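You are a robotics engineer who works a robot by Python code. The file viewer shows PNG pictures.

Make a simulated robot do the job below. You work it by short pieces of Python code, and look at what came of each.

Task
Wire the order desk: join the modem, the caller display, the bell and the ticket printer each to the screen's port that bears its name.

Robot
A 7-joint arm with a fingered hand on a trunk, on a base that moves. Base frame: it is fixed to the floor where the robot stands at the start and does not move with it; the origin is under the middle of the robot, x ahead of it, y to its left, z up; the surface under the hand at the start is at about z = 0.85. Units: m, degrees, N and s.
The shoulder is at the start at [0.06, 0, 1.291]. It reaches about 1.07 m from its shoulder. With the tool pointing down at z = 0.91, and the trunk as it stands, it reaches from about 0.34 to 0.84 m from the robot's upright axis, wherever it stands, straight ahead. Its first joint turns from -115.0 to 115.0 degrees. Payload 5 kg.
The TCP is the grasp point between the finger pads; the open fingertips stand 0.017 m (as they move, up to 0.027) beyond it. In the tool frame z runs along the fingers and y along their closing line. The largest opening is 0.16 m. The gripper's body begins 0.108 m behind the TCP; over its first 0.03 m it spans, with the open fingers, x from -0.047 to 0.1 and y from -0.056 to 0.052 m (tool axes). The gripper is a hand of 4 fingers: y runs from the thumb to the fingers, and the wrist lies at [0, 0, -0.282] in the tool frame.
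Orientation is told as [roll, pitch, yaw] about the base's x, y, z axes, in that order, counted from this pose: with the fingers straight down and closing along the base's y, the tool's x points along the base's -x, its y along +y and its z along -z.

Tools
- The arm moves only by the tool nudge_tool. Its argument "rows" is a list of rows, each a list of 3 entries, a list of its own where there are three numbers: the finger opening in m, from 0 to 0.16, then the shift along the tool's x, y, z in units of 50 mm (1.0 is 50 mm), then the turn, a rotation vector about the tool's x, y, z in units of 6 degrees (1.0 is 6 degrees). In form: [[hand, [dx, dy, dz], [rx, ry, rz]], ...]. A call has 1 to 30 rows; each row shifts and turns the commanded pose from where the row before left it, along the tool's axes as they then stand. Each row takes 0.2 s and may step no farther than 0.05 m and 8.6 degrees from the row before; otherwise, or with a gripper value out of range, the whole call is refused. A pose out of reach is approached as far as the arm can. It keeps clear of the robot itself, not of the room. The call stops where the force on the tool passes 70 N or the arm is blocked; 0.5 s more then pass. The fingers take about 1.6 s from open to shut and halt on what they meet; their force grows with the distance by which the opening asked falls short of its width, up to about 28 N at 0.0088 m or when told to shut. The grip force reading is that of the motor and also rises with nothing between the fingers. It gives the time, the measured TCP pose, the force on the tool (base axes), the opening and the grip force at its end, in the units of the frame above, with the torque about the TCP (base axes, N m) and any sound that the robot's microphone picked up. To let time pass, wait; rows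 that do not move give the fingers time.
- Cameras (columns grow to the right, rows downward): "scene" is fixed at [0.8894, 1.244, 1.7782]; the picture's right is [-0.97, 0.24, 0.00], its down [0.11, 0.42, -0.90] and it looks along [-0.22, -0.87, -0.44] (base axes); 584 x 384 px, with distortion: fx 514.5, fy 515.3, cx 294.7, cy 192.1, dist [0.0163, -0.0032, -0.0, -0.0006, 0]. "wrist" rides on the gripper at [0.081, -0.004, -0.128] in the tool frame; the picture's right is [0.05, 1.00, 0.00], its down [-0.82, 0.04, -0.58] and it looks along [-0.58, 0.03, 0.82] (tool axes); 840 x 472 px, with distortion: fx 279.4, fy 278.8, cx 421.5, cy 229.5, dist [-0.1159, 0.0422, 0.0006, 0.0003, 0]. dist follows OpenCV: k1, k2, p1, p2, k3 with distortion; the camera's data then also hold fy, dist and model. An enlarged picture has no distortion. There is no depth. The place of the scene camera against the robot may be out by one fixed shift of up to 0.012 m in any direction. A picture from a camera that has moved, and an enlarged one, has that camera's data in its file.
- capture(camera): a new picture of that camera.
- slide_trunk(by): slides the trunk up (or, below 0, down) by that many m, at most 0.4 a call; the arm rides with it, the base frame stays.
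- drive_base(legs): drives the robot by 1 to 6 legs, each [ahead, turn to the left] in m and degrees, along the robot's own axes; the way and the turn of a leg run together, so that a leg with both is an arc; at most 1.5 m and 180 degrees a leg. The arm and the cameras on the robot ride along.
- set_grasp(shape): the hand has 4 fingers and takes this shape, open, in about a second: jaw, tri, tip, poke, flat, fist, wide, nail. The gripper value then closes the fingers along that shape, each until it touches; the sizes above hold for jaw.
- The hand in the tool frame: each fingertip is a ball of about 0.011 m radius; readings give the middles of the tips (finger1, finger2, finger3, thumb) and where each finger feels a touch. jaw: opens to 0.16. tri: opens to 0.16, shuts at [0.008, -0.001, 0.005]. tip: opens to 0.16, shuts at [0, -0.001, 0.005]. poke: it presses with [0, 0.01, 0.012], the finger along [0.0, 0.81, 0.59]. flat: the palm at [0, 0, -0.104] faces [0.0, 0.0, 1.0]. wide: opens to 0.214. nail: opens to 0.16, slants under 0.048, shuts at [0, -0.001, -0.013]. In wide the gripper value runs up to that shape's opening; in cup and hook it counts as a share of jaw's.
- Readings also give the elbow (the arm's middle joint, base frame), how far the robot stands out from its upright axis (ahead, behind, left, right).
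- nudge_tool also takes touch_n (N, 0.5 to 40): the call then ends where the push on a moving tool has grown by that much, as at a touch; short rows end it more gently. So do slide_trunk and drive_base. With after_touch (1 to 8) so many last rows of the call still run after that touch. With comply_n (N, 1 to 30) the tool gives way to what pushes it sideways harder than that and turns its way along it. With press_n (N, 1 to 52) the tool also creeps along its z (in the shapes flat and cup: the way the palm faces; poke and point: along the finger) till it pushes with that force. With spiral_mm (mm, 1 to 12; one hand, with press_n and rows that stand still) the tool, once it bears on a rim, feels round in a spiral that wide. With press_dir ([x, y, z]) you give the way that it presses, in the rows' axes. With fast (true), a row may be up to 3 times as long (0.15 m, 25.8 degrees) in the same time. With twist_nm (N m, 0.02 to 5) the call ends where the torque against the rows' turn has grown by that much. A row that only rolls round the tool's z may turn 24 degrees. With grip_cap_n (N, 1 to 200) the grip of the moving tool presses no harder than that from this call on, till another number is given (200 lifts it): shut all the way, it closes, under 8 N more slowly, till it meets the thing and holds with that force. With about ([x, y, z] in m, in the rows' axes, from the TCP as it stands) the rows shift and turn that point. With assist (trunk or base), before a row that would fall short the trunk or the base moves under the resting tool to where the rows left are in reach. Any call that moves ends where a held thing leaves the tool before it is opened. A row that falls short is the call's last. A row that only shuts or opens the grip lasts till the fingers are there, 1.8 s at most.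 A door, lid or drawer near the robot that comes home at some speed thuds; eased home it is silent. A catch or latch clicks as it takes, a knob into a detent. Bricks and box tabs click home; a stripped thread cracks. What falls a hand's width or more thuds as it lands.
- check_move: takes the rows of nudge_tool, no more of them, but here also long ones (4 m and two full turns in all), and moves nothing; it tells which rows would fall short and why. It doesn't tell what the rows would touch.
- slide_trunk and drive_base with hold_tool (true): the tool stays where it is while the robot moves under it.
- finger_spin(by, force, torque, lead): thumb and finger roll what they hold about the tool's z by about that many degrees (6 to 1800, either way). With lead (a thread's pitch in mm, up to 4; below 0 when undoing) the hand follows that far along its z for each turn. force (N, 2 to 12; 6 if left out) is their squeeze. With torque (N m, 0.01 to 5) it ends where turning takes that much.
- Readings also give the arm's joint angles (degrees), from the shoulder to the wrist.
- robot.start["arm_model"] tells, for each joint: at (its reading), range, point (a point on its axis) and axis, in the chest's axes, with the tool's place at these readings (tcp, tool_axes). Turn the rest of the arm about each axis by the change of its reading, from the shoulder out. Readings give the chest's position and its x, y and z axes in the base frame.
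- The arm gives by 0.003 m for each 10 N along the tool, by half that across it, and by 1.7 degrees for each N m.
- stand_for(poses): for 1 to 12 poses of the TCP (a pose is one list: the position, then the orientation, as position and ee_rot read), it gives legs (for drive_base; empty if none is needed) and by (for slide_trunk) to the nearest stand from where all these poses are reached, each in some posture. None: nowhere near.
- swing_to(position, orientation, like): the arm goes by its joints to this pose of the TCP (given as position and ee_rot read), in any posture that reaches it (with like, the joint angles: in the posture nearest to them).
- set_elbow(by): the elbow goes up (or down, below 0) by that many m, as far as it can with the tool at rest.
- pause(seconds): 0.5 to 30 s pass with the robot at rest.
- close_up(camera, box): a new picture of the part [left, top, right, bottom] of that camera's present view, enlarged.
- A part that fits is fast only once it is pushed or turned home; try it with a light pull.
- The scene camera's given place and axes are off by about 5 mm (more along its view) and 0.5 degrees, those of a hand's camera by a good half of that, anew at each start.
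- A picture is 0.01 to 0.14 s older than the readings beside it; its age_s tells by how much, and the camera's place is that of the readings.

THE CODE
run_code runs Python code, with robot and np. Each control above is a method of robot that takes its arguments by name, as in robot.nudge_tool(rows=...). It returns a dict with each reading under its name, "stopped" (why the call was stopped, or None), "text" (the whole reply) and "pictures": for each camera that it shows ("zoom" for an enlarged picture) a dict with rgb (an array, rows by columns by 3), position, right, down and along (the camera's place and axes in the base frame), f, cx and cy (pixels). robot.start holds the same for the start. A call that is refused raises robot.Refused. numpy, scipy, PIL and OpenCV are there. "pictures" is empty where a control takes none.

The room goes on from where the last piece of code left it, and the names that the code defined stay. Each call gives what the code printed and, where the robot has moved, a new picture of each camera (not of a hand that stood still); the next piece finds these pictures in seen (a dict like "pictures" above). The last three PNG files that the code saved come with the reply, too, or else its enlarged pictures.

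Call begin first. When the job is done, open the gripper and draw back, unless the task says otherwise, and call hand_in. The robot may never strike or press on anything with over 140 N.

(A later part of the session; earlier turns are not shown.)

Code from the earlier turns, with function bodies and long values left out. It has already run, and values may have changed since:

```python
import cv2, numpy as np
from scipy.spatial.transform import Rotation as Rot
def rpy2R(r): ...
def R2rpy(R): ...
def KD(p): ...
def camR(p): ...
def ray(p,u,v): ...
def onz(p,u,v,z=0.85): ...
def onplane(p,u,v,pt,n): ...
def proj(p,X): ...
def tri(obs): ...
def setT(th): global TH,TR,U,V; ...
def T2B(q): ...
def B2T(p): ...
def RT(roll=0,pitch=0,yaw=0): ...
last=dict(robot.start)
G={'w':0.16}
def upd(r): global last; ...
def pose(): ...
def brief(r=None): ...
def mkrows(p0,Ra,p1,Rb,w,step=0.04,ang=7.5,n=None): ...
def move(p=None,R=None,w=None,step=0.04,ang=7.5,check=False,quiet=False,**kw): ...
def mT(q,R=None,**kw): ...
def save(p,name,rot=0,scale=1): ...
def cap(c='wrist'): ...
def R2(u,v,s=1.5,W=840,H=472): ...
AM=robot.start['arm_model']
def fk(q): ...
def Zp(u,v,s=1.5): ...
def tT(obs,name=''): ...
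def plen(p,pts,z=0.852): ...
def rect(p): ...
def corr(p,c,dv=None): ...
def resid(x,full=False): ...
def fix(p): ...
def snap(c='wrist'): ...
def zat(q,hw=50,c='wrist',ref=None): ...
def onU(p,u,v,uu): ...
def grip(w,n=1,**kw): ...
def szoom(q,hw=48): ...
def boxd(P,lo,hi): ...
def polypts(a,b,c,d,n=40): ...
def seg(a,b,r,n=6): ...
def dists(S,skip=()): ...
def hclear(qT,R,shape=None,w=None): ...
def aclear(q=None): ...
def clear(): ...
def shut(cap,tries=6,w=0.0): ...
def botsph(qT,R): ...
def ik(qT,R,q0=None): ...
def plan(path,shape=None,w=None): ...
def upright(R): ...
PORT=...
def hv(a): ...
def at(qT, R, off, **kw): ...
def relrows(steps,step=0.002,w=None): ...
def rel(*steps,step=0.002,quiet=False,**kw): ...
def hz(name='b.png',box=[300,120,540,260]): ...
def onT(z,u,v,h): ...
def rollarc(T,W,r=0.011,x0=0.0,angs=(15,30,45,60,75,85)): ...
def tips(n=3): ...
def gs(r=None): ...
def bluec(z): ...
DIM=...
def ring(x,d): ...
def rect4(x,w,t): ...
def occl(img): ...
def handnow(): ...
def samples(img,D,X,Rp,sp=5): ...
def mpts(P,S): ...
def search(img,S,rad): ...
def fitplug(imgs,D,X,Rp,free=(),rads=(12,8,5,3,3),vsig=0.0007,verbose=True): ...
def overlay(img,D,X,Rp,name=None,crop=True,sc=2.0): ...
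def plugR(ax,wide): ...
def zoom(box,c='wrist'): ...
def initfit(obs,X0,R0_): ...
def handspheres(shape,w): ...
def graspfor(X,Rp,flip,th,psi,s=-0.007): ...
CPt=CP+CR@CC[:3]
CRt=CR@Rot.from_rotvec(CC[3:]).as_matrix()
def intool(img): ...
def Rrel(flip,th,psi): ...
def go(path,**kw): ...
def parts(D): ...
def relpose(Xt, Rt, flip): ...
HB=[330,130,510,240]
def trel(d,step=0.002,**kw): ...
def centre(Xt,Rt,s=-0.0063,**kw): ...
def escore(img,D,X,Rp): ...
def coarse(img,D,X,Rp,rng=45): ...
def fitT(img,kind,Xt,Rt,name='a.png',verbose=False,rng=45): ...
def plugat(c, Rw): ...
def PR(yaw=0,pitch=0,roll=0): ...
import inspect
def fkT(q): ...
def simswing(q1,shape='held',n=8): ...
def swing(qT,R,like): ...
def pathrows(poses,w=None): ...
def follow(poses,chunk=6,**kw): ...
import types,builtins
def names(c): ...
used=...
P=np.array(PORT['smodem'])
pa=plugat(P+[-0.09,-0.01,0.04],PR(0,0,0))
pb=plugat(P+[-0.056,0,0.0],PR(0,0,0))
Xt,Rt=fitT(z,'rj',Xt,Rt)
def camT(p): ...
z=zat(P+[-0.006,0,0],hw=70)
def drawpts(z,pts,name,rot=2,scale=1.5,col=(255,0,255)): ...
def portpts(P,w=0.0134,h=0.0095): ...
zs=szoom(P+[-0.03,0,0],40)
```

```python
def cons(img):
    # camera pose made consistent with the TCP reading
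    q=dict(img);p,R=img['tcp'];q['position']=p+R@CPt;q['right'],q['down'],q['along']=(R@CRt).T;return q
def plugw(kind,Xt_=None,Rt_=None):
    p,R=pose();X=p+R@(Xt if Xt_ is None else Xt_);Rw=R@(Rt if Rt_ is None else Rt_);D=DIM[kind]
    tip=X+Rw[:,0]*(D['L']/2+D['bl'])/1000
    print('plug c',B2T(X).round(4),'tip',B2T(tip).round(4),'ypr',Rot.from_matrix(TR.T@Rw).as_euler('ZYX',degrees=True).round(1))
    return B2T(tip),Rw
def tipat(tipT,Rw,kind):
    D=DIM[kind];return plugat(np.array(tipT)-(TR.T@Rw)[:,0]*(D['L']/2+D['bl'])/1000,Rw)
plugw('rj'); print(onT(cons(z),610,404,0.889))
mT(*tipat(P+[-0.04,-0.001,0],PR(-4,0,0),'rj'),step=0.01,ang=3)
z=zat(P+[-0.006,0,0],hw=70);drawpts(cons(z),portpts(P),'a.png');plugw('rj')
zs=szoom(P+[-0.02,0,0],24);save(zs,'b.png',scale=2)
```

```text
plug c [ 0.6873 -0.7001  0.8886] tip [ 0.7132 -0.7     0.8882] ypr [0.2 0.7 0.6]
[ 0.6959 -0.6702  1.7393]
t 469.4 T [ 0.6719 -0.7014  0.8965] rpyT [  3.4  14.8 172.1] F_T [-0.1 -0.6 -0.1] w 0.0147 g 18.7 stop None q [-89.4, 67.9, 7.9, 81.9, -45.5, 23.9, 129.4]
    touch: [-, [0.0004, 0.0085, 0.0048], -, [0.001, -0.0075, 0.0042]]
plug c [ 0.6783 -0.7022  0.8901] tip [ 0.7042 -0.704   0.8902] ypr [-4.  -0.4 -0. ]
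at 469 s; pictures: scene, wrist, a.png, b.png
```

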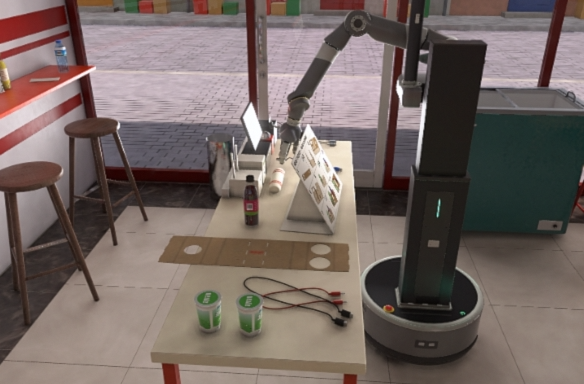

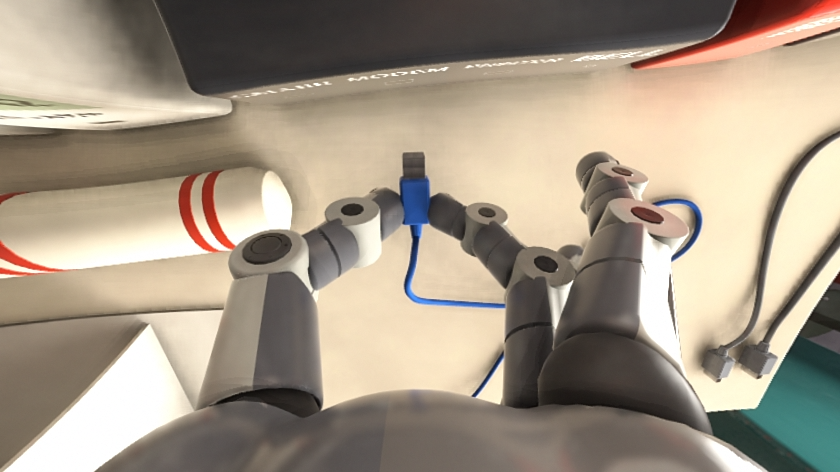

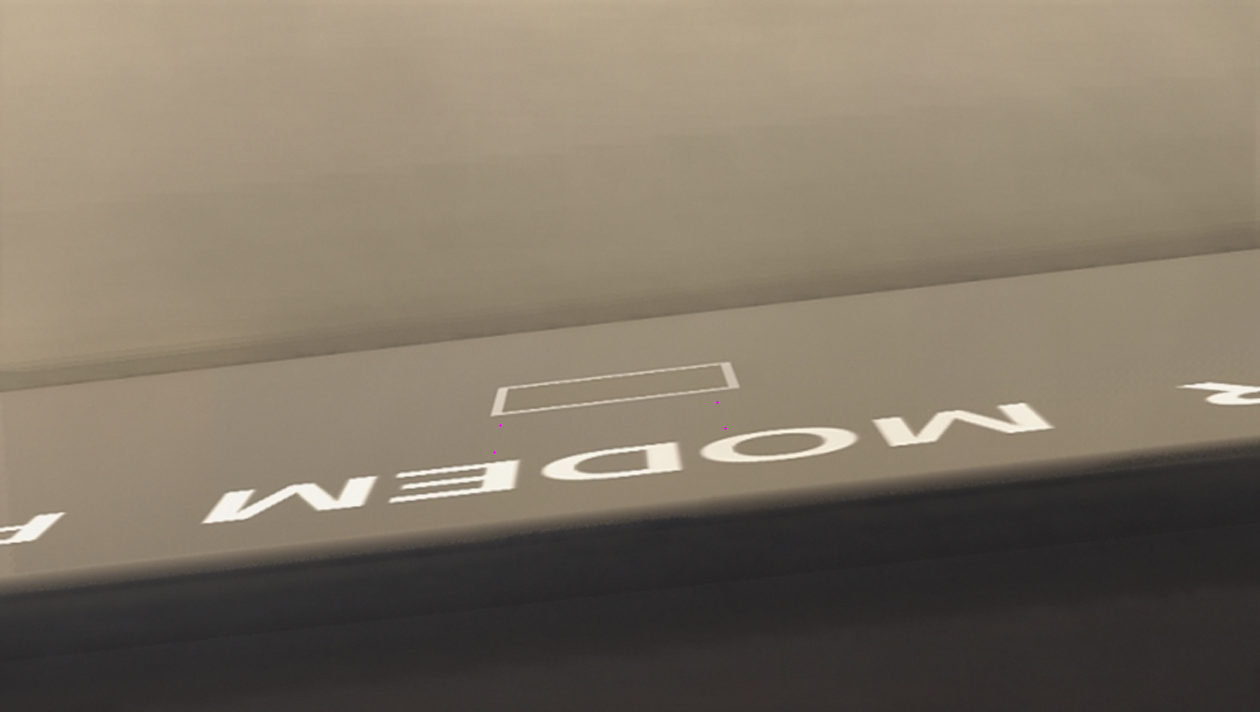

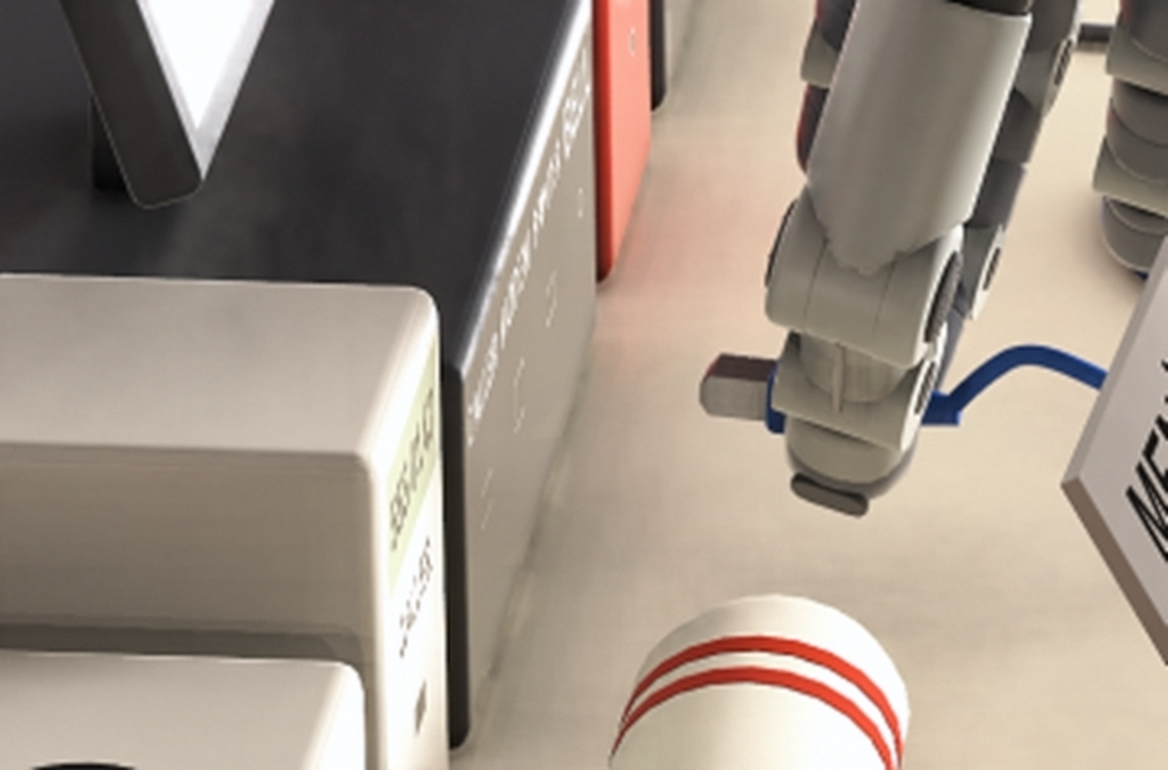

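```python
def hit(img,u,v,zz):
    o,d=ray(img,u,v);return B2T(o+d*(zz-o[2])/d[2])
pp=hit(cons(z),*Zp(616,388),0.889);print('port',pp.round(4))
tip,Rw=plugw('rj')
print('port-tip mm',((pp-tip)*1000).round(1))
def S2(u,v,s=2): return (u+.5)/s-.5,(v+.5)/s-.5
for nm,q,px in[('port',pp,(518,397)),('tip',tip,(703,387))]:
    print(nm,(proj(zs,T2B(q))[0]*2).round(1),px, 'per mm z',((proj(zs,T2B(q+[0,0,0.001]))[0]-proj(zs,T2B(q))[0])*2).round(2),'per mm v',((proj(zs,T2B(q+[0,0.001,0]))[0]-proj(zs,T2B(q))[0])*2).round(2))
```

```text
port [ 0.74   -0.7009  0.889 ]
plug c [ 0.6783 -0.7022  0.8901] tip [ 0.7042 -0.704   0.8902] ypr [-4.  -0.4 -0. ]
port-tip mm [35.8  3.1 -1.2]
port [504.7 389.4] (518, 397) per mm z [-0.12 -4.9 ] per mm v [-0.65  1.99]
tip [694.4 382.6] (703, 387) per mm z [-0.09 -4.9 ] per mm v [-0.58  1.99]
at 469 s; pictures: none, as the robot has not moved
```

```python
rel([0,0.0029,-0.0017],[0.012,0,0],step=0.003)
z=zat(P+[-0.006,0,0],hw=70);drawpts(cons(z),portpts(P),'a.png');tip,Rw=plugw('rj')
rel([0.016,0,0],step=0.003,touch_n=2)
zs=szoom(P+[-0.01,0,0],16);save(zs,'b.png',scale=2);plugw('rj')
```

```text
t 470.8 T [ 0.682  -0.6986  0.8942] rpyT [  3.5  14.6 172.1] F_T [ 0.2  0.2 -0.4] w 0.0147 g 18.1 stop None q [-89.2, 69.2, 8.7, 78.9, -45.2, 26.0, 127.4]
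    touch: [-, [0.0, 0.0081, 0.0053], -, [0.0009, -0.0079, 0.0043]]
plug c [ 0.6883 -0.6994  0.8878] tip [ 0.7142 -0.7012  0.8878] ypr [-4.  -0.2 -0.1]
t 472.5 T [ 0.6988 -0.6992  0.8958] rpyT [  3.4  14.7 172.1] F_T [ 0.1  0.3 -0.2] w 0.0147 g 19.0 stop None q [-88.5, 70.9, 10.0, 74.9, -44.9, 28.8, 124.4]
    touch: [-, [-0.0003, 0.0084, 0.0046], -, [0.0009, -0.008, 0.0039]]
plug c [ 0.7052 -0.7     0.8894] tip [ 0.731  -0.7018  0.8895] ypr [-4.  -0.3 -0. ]
at 473 s; pictures: scene, wrist, a.png, b.png
```

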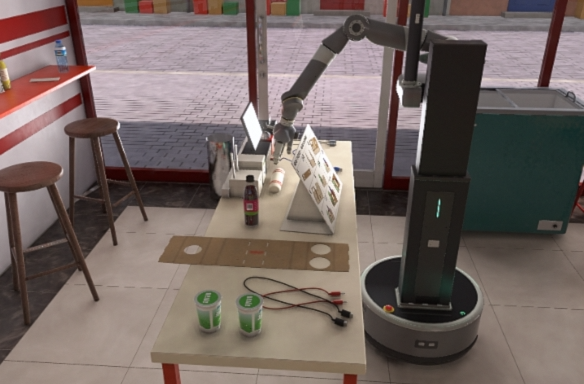

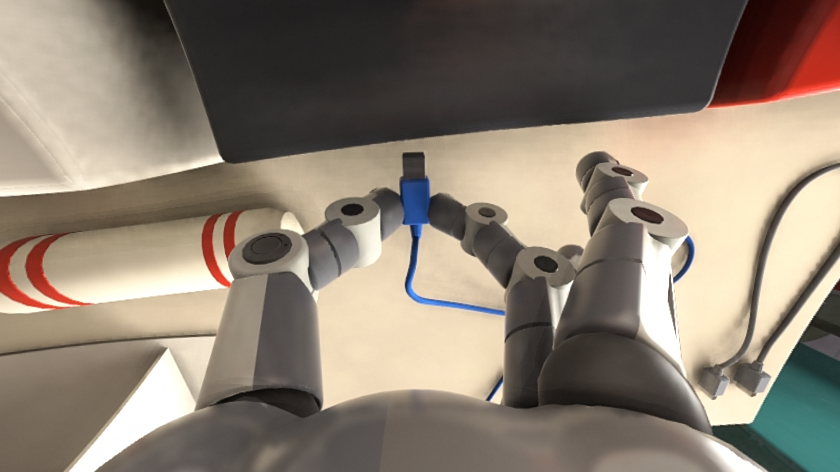

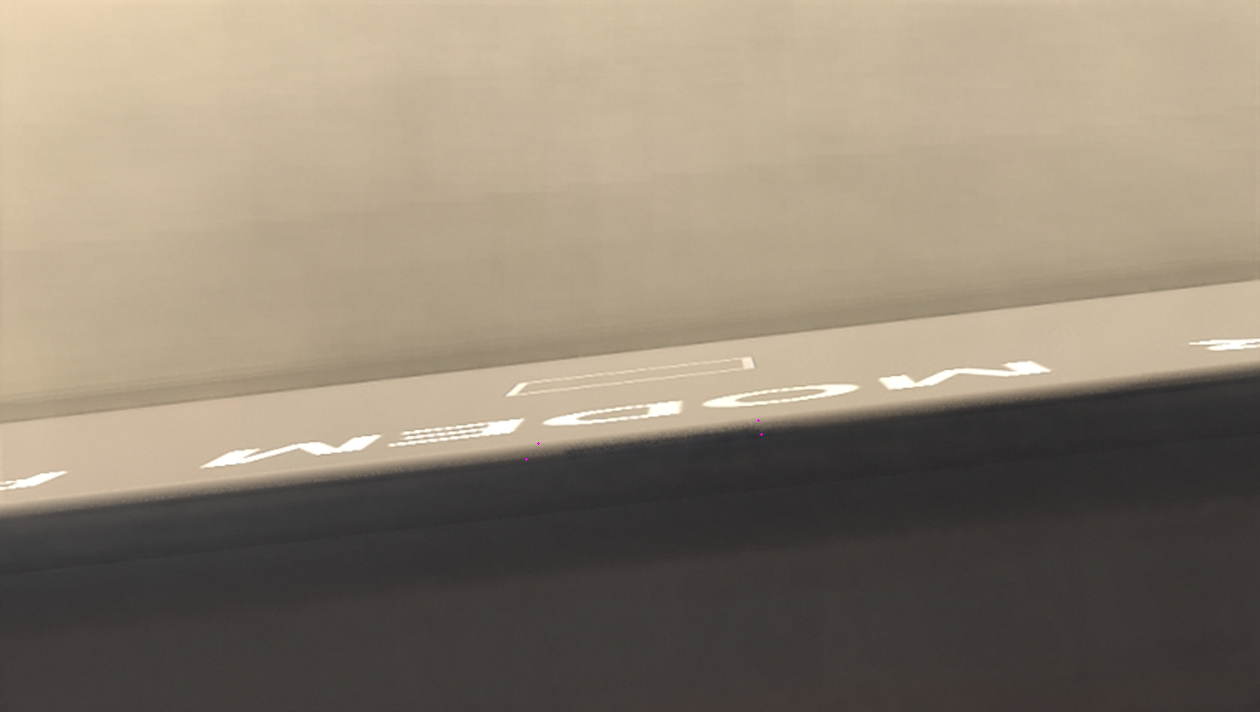

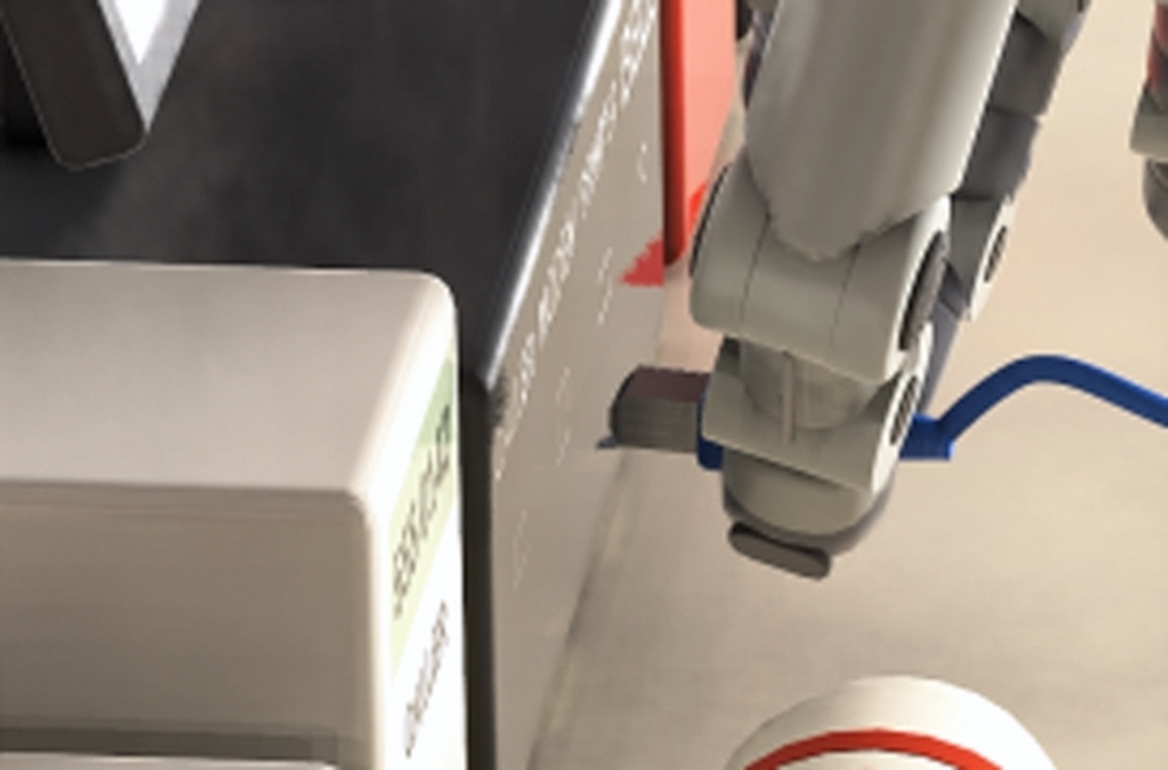

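```python
pp=hit(cons(z),*Zp(634,376),0.889);print('port',pp.round(4),'port-tip',((pp-tip)*1000).round(1))
rel([0,0,-0.0012])
r=rel([0.016,0,0],step=0.001,touch_n=4);print(r['text'][:600])
zs=szoom(P+[-0.01,0,0],16);save(zs,'b.png',scale=2);plugw('rj')
z=hz('a.png',HB)
```

```text
port [ 0.7386 -0.7019  0.889 ] port-tip [24.4 -0.7  1.2]
t 473.0 T [ 0.6988 -0.6996  0.8941] rpyT [  3.4  14.6 172.2] F_T [-1.   0.3 -0.5] w 0.0147 g 18.3 stop None q [-88.6, 71.1, 10.0, 74.6, -44.9, 28.9, 124.3]
    touch: [-, [-0.0003, 0.0086, 0.0041], -, [0.0006, -0.0079, 0.004]]
t 476.5 T [ 0.712  -0.6988  0.8934] rpyT [  3.4  14.7 172.1] F_T [1.5 0.2 0. ] w 0.0137 g 16.1 stop stopped in row 15: the force on the tool changed by as much as was asked; the commanded pose now lies on the row's line, as far along as the tool got q [-88.3, 72.5, 10.8, 71.2, -44.6, 31.1, 122.0]
    touch: [-, [0.0007, 0.0085, 0.0044], -, [-0.0004, -0.0082, 0.0041]]
t: 476.5
position: [0.455, -0.8878, 0.8934]
ee_rot: [3.4, 14.7, 153.7]
contact_force: [1.5, -0.3, 0.0]
ft_torque: [-0.05, -0.02, -0.02]
width: 0.0137
gripper_force: 16.1
shape: tip
fingertips: [[0.0304, 0.0948, 0.0046], [0.0001, 0.0142, 0.0048], [-0.0298, 0.102, 0.0021], [0.0002, -0.0162, 0.0031]]
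touch: [-, [0.0007, 0.0085, 0.0044], -, [-0.0004, -0.0082, 0.0041]]
joint angles: [-88.3, 72.5, 10.8, 71.2, -44.6, 31.1, 122.0]
elbow: [0.1289, -0.8085, 1.4536]
joints allow a turn about the tool's z of: [80.0, -300.0]
trunk travel left (down, up): [-0.984, 0.006]
robot x, y, heading: [-0.2122, -0.62
plug c [ 0.7183 -0.6996  0.887 ] tip [ 0.7442 -0.7014  0.8871] ypr [-4.  -0.3 -0. ]
at 477 s; pictures: scene, wrist, b.png, a.png
```

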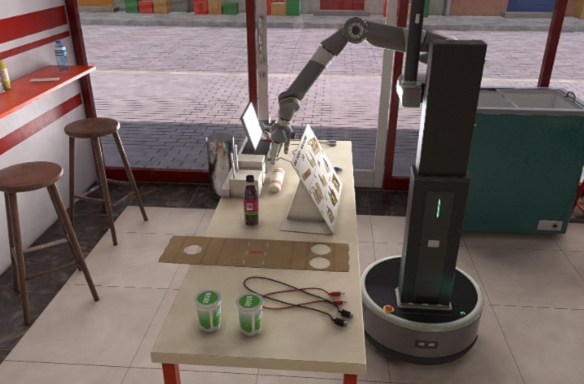

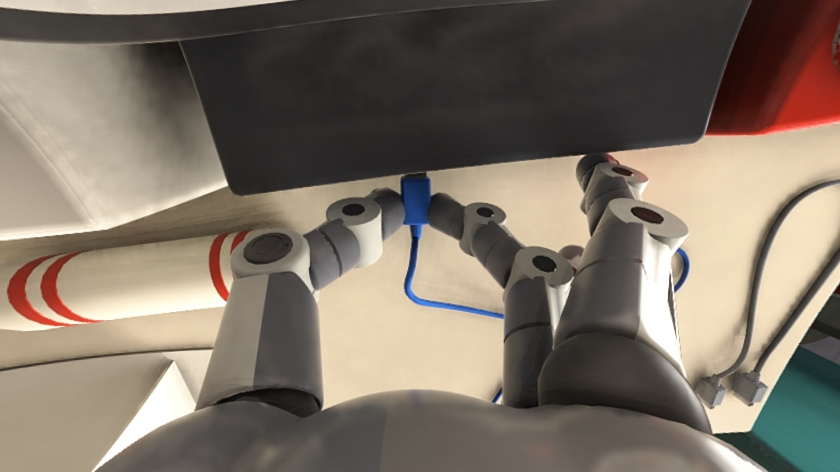

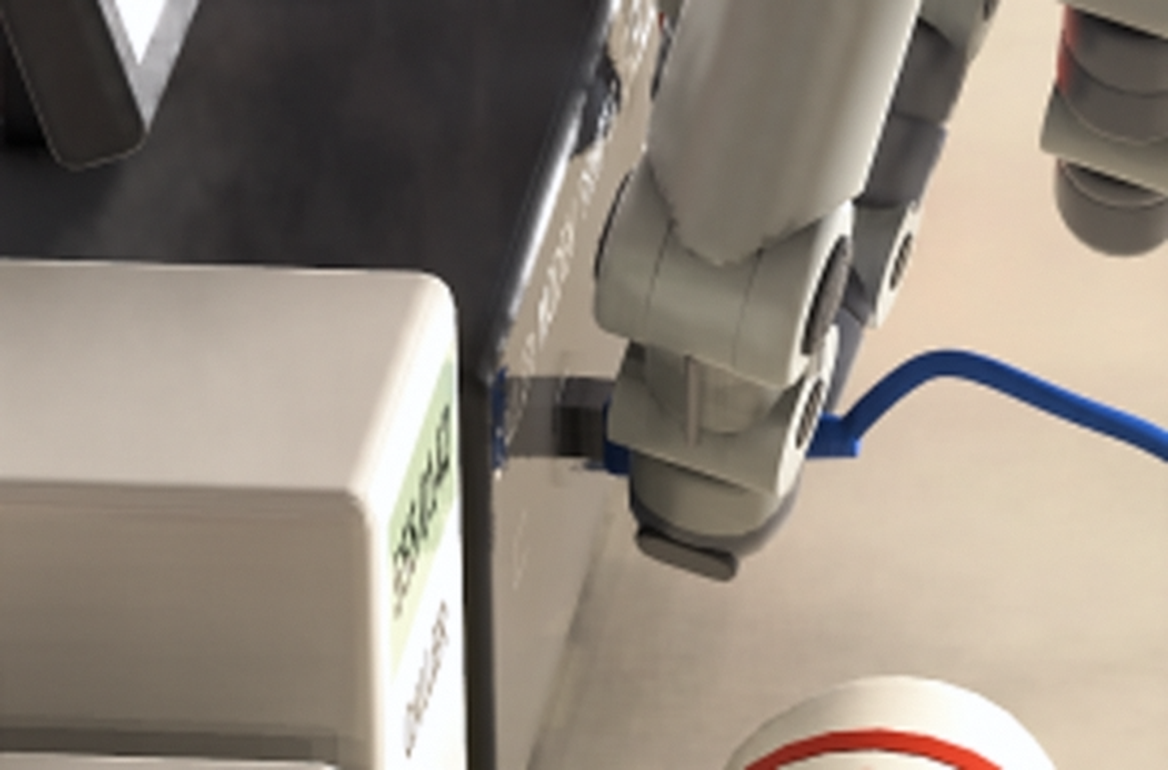

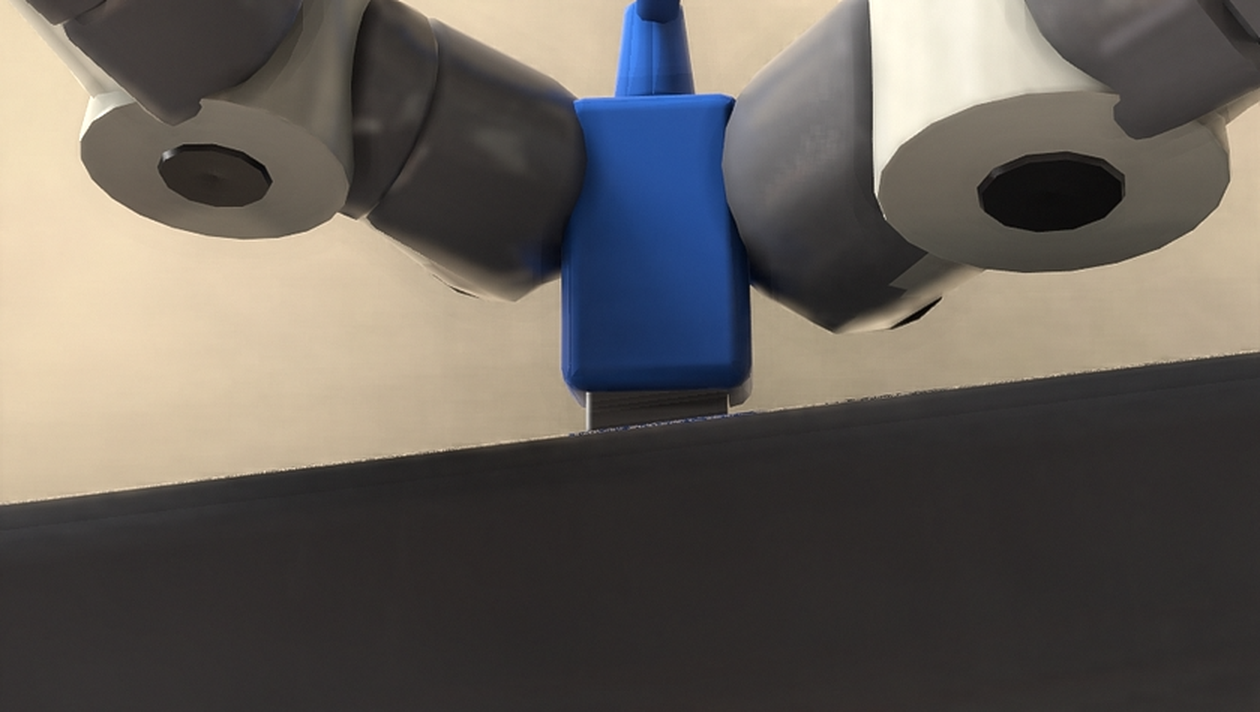

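```python
def rep(r):
    t=r['text'];i=t.find('sound');print('tips',r['fingertips'],'tq',r['ft_torque'],'|',t[i:i+120] if i>=0 else '')
rel([0,-0.0008,0])
for i in range(5):
    r=rel([0.0015,0,0],[0,0,0],[0,0,0],step=0.001,touch_n=8);rep(r)
    if r['stopped'] or B2T(r['contact_force'])[0]<-10: break
zs=szoom(P+[-0.01,0,0],16);save(zs,'b.png',scale=2);plugw('rj')
z=hz('a.png',HB)
```

```text
t 477.0 T [ 0.7118 -0.6987  0.8932] rpyT [  3.4  14.7 172.1] F_T [ 2.1 -1.   0.2] w 0.0137 g 14.9 stop None q [-88.3, 72.5, 10.8, 71.2, -44.6, 31.1, 122.0]
    touch: [-, [0.0007, 0.008, 0.0055], -, [0.0005, -0.0072, 0.004]]
t 478.0 T [ 0.7122 -0.6996  0.8937] rpyT [  3.4  14.7 172.1] F_T [-1.1 -0.5 -0.3] w 0.0134 g 14.1 stop None q [-88.2, 72.6, 10.8, 71.1, -44.6, 31.2, 121.9]
    touch: [-, [0.0002, 0.0082, 0.005], -, [0.0005, -0.0076, 0.0041]]
tips [[0.0304, 0.0948, 0.0046], [0.0001, 0.0142, 0.0048], [-0.0298, 0.102, 0.0021], [0.0002, -0.0162, 0.0031]] tq [0.0, 0.01, -0.01] | 
t 479.1 T [ 0.7128 -0.699   0.895 ] rpyT [  3.4  14.6 172.1] F_T [-2.1  0.3 -0.7] w 0.0134 g 13.2 stop None q [-88.2, 72.7, 10.9, 70.8, -44.5, 31.5, 121.5]
    touch: [-, [-0.0005, 0.0085, 0.0047], -, [0.0, -0.0087, 0.0042]]
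tips [[0.0304, 0.0948, 0.0046], [0.0001, 0.0142, 0.0048], [-0.0298, 0.102, 0.0021], [0.0002, -0.0162, 0.0031]] tq [0.01, 0.04, 0.01] | 
t 480.2 T [ 0.7142 -0.6994  0.8952] rpyT [  3.4  14.5 171.9] F_T [-4.1  1.2 -0.6] w 0.0134 g 13.7 stop None q [-88.1, 72.9, 11.1, 70.3, -44.4, 31.9, 121.1]
    touch: [-, [-0.0007, 0.0083, 0.005], -, [0.0002, -0.0084, 0.0039]]
tips [[0.0304, 0.0948, 0.0046], [0.0001, 0.0142, 0.0048], [-0.0298, 0.102, 0.0021], [0.0002, -0.0162, 0.0031]] tq [0.03, 0.03, 0.02] | 
t 481.1 T [ 0.7141 -0.6981  0.894 ] rpyT [  3.3  14.2 171.9] F_T [-7.1  1.   0.5] w 0.0134 g 13.9 stop None q [-88.0, 73.2, 11.2, 69.8, -44.4, 32.4, 120.7]
    touch: [-, [-0.0002, 0.0084, 0.0049], -, [0.0, -0.0076, 0.0042]]
tips [[0.0304, 0.0948, 0.0046], [0.0001, 0.0142, 0.0048], [-0.0298, 0.102, 0.0021], [0.0002, -0.0162, 0.0031]] tq [0.01, 0.02, 0.0] | 
t 482.1 T [ 0.7145 -0.6981  0.8935] rpyT [  3.6  14.3 172. ] F_T [-7.7  1.   0.4] w 0.0134 g 13.5 stop None q [-88.0, 73.3, 11.2, 69.6, -44.3, 32.5, 120.6]
    touch: [-, [0.0002, 0.008, 0.0042], -, [0.0003, -0.0079, 0.0036]]
tips [[0.0304, 0.0948, 0.0046], [0.0001, 0.0142, 0.0048], [-0.0298, 0.102, 0.0021], [0.0002, -0.0162, 0.0031]] tq [-0.02, 0.0, 0.02] | 
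plug c [ 0.7208 -0.6989  0.887 ] tip [ 0.7466 -0.7008  0.887 ] ypr [-4.2  0.2 -0.2]
at 482 s; pictures: scene, wrist, b.png, a.png
```

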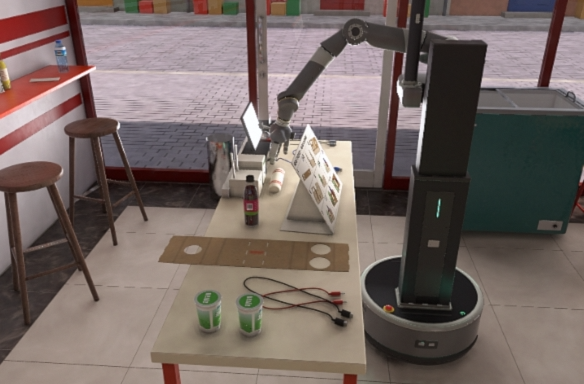

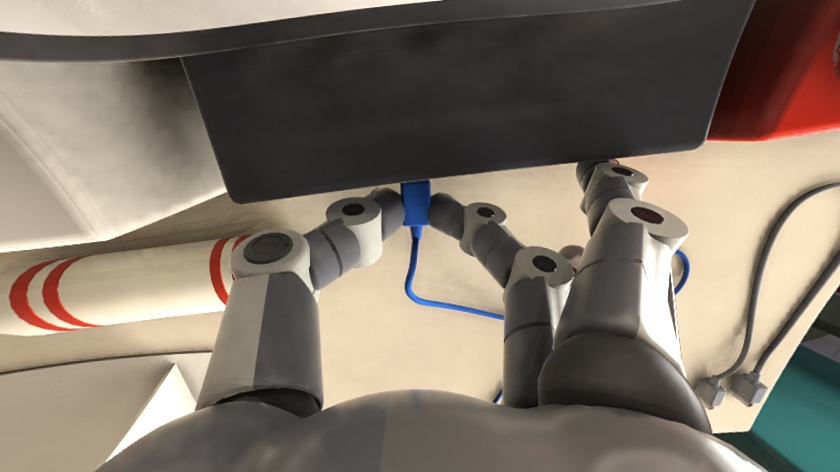

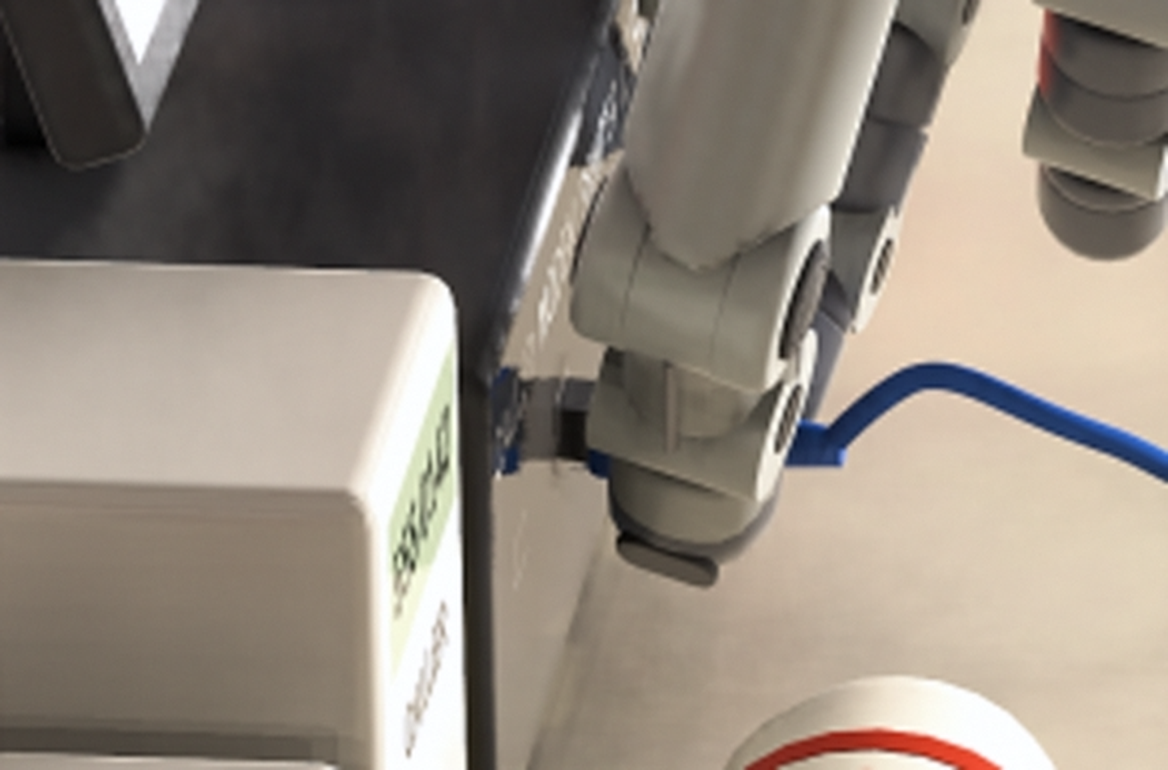

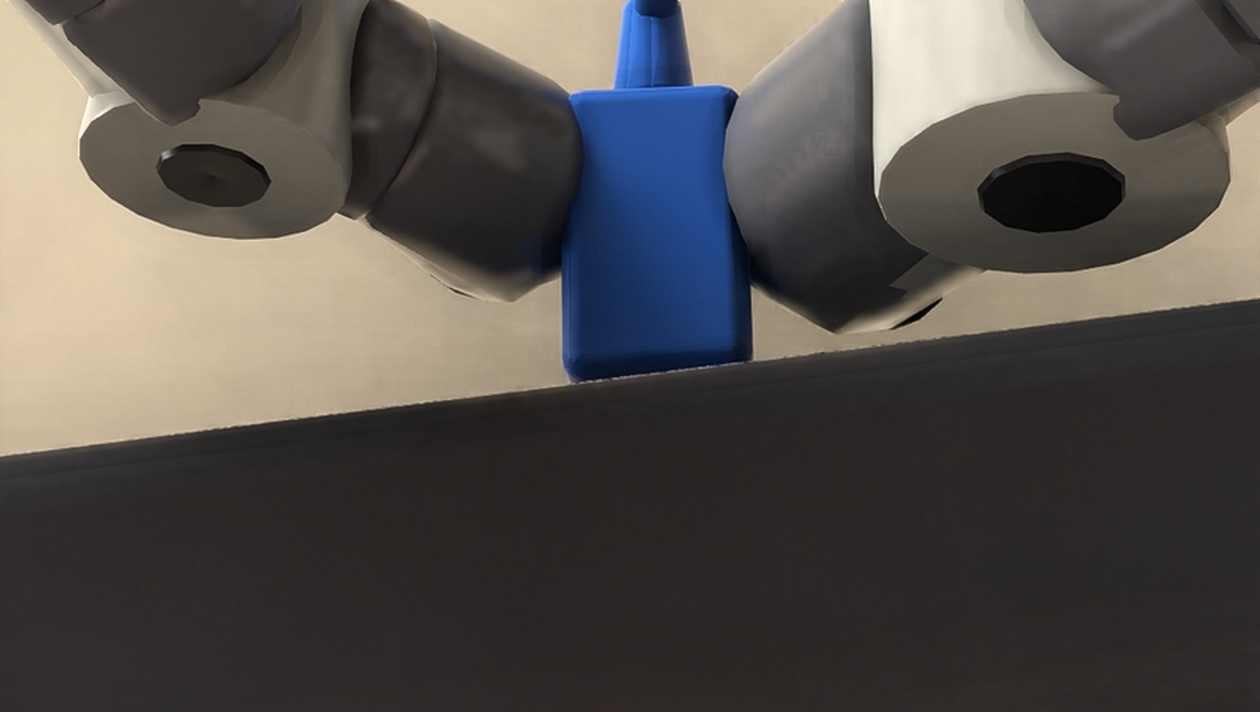

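```python
def extra(r):
    keys=('t:','position','ee_rot','contact_force','ft_torque','width','gripper_force','shape','fingertips','touch','joint','elbow','trunk','robot','chest','stands','pictures')
    return [l for l in r['text'].split('\n') if not l.startswith(keys)]
def rep(r): print('    f1',r['fingertips'][0],r['fingertips'][2],'tq',B2T(r['ft_torque']).round(2),extra(r))
print(r['text'])
for i in range(4):
    r=rel([0.002,0,0],[0,0,0],[0,0,0],step=0.001);rep(r)
    if r['stopped'] or B2T(r['contact_force'])[0]<-14: break
zs=szoom(P+[-0.01,0,0],16);save(zs,'b.png',scale=2);plugw('rj')
z=hz('a.png',HB)
```

```text
t: 482.1
position: [0.4576, -0.8879, 0.8935]
ee_rot: [3.6, 14.3, 153.6]
contact_force: [-7.0, 3.4, 0.4]
mean force: [-6.86, 3.07, 0.94]
ft_torque: [-0.02, 0.0, 0.02]
width: 0.0134
gripper_force: 13.5
shape: tip
fingertips: [[0.0304, 0.0948, 0.0046], [0.0001, 0.0142, 0.0048], [-0.0298, 0.102, 0.0021], [0.0002, -0.0162, 0.0031]]
touch: [-, [0.0002, 0.008, 0.0042], -, [0.0003, -0.0079, 0.0036]]
joint angles: [-88.0, 73.3, 11.2, 69.6, -44.3, 32.5, 120.6]
elbow: [0.1272, -0.8125, 1.447]
joints allow a turn about the tool's z of: [80.0, -300.0]
trunk travel left (down, up): [-0.984, 0.006]
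robot x, y, heading: [-0.2122, -0.6272, -108.9]
stands out: [0.302, 0.302, 0.787, 0.345]
chest position: [-0.2111, -0.6283, 1.3758]
chest axes: [[-0.3221, -0.9467, 0.0001], [0.9467, -0.3221, 0.0002], [-0.0002, 0.0002, 1.0]]
t 483.0 T [ 0.7156 -0.6986  0.8927] rpyT [  3.6  14.2 171.8] F_T [-11.2   0.2   0.9] w 0.0134 g 13.4 stop None q [-88.1, 73.5, 11.3, 69.1, -44.3, 33.0, 120.3]
    touch: [[0.0397, 0.0933, 0.0071], [-0.0006, 0.0079, 0.0045], -, [0.0001, -0.0077, 0.0041]]
    f1 [0.0304, 0.0948, 0.0046] [-0.0298, 0.102, 0.0021] tq [ 0.03  0.03 -0.02] ['mean force: [-10.15, 3.65, 1.36]']
t 483.9 T [ 0.7155 -0.6993  0.8926] rpyT [  3.6  14.1 171.6] F_T [-13.9   0.5   1.5] w 0.0134 g 13.7 stop None q [-88.1, 73.8, 11.3, 68.6, -44.2, 33.4, 120.0]
    touch: [[0.0389, 0.0941, 0.0071], [0.0001, 0.0075, 0.0048], -, [-0.0001, -0.0077, 0.004]]
    f1 [0.0304, 0.0948, 0.0046] [-0.0298, 0.102, 0.0021] tq [-0.03  0.03 -0.17] ['mean force: [-13.67, 5.27, 1.64]']
t 484.8 T [ 0.716  -0.6994  0.8925] rpyT [  3.6  14.1 171.4] F_T [-14.6   0.6   2.2] w 0.0134 g 13.7 stop None q [-88.1, 73.9, 11.3, 68.4, -44.2, 33.5, 120.0]
    touch: [[0.0387, 0.0938, 0.0073], [-0.0005, 0.0081, 0.0055], -, [0.0004, -0.008, 0.0035]]
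    f1 [0.0304, 0.0948, 0.0046] [-0.0298, 0.102, 0.0021] tq [-0.05  0.02 -0.2 ] ['mean force: [-14.1, 5.86, 2.17]']
plug c [ 0.7222 -0.7003  0.886 ] tip [ 0.7481 -0.7024  0.8858] ypr [-4.8  0.3 -0.2]
at 485 s; pictures: scene, wrist, b.png, a.png
```

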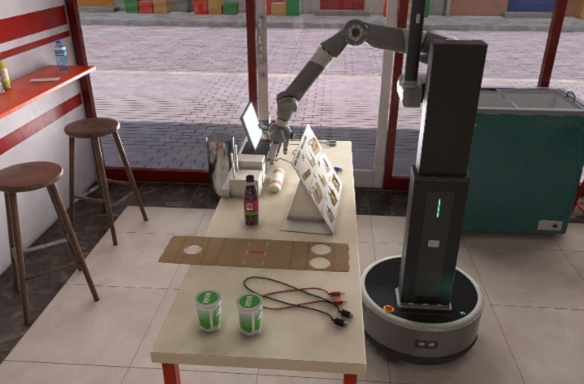

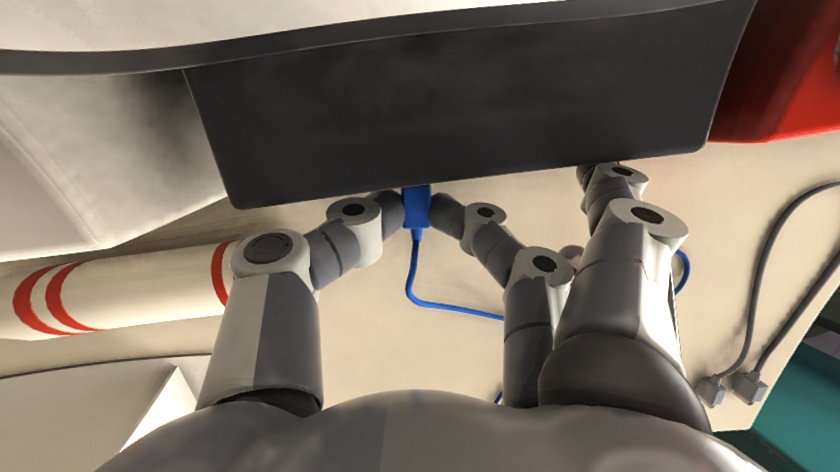

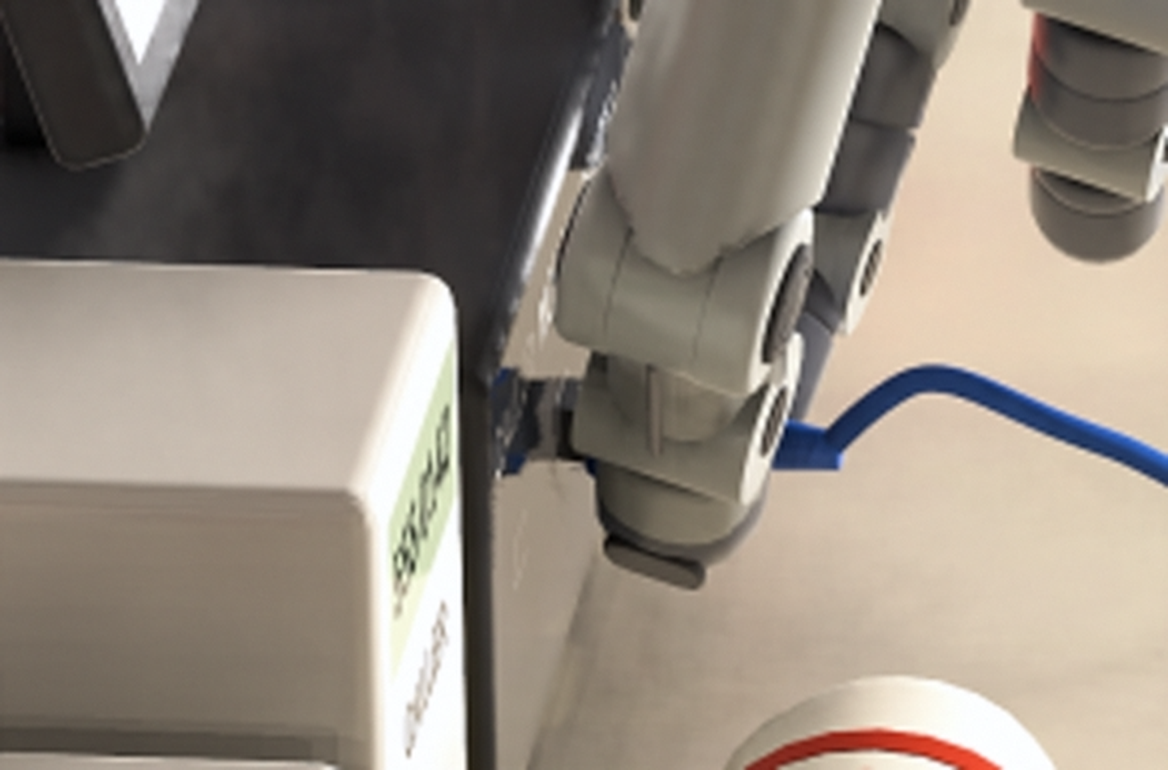

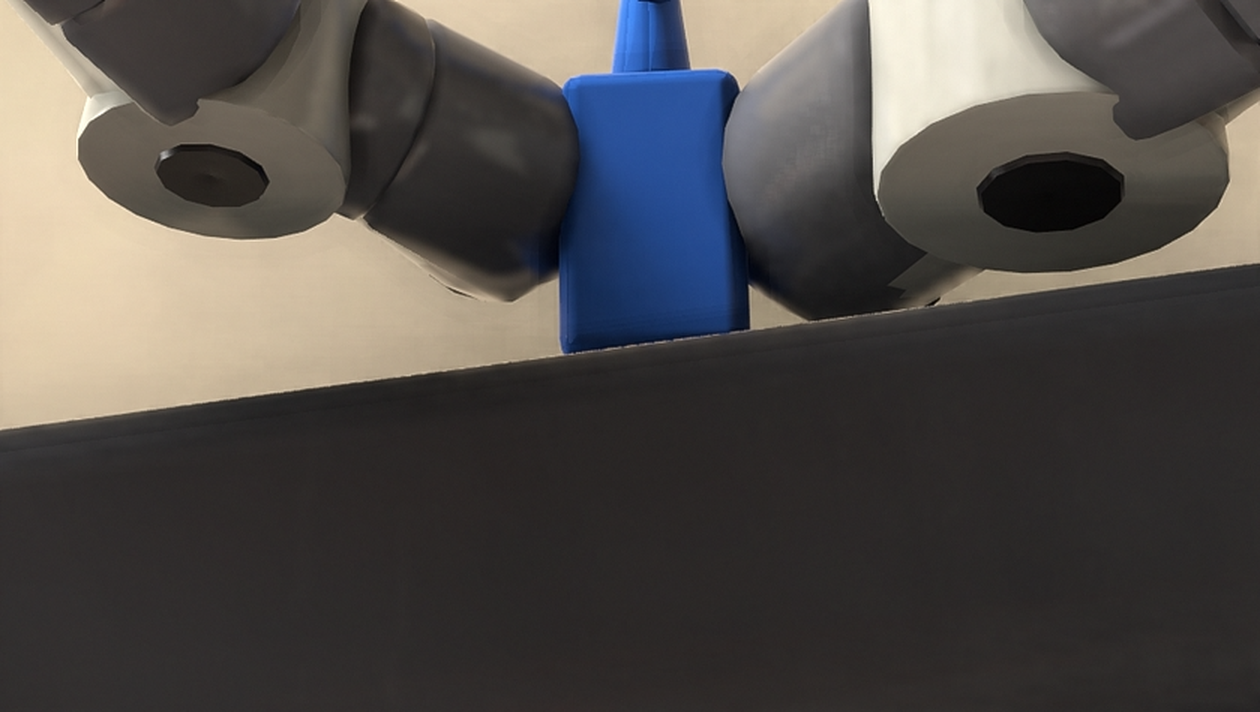

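```python
def mF(r): return B2T(r.get('mean force',r['contact_force']))
def unload(axes=(0,1,2),tol=1.0,n=6):
    for i in range(n):
        r=grip(G['w'],3);F=mF(r);print('F',F.round(1))
        d=np.array([F[k]*0.00022 if k in axes and abs(F[k])>tol*0.7 else 0 for k in range(3)])
        if all(abs(F[k])<tol for k in axes): break
        rel(d,quiet=True)
unload()
for w in(0.013,0.017,0.021,0.025): r=grip(w,2);brief(r)
zs=szoom(P+[-0.01,0,0],16);save(zs,'b.png',scale=2)
z=hz('a.png',HB)
```

```text
F [-15.3   0.7   1.6]
F [-11.4  -0.7   0.2]
F [-5.5 -0.2 -0.1]
F [-4.6 -0.2 -1.5]
F [-2.2 -0.3 -1.2]
F [-2.1 -0.2 -0.1]
t 492.8 T [ 0.7153 -0.699   0.8948] rpyT [  3.4  14.7 171.9] F_T [ 0.9 -0.1  1.1] w 0.0131 g 0.0 stop None q [-88.2, 73.0, 10.9, 70.1, -44.2, 31.9, 121.0]
    touch: [-, [-0.0003, 0.0077, 0.0064], -, [0.0005, -0.0084, 0.0046]]
t 493.4 T [ 0.7155 -0.6993  0.8933] rpyT [  3.4  14.6 172. ] F_T [-0.5  0.2  0.4] w 0.0189 g 0.0 stop None q [-88.2, 73.1, 10.9, 70.1, -44.2, 31.9, 120.9]
t 494.3 T [ 0.7155 -0.6994  0.8935] rpyT [  3.4  14.4 172. ] F_T [-0.  -0.6  0.1] w 0.0205 g 0.1 stop None q [-88.2, 73.1, 10.9, 70.1, -44.2, 31.9, 121.0]
t 495.1 T [ 0.7155 -0.6994  0.8935] rpyT [  3.4  14.5 172. ] F_T [-0.3 -0.2  0. ] w 0.0245 g 0.1 stop None q [-88.2, 73.1, 10.9, 70.1, -44.2, 31.9, 120.9]
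at 495 s; pictures: scene, wrist, b.png, a.png
```

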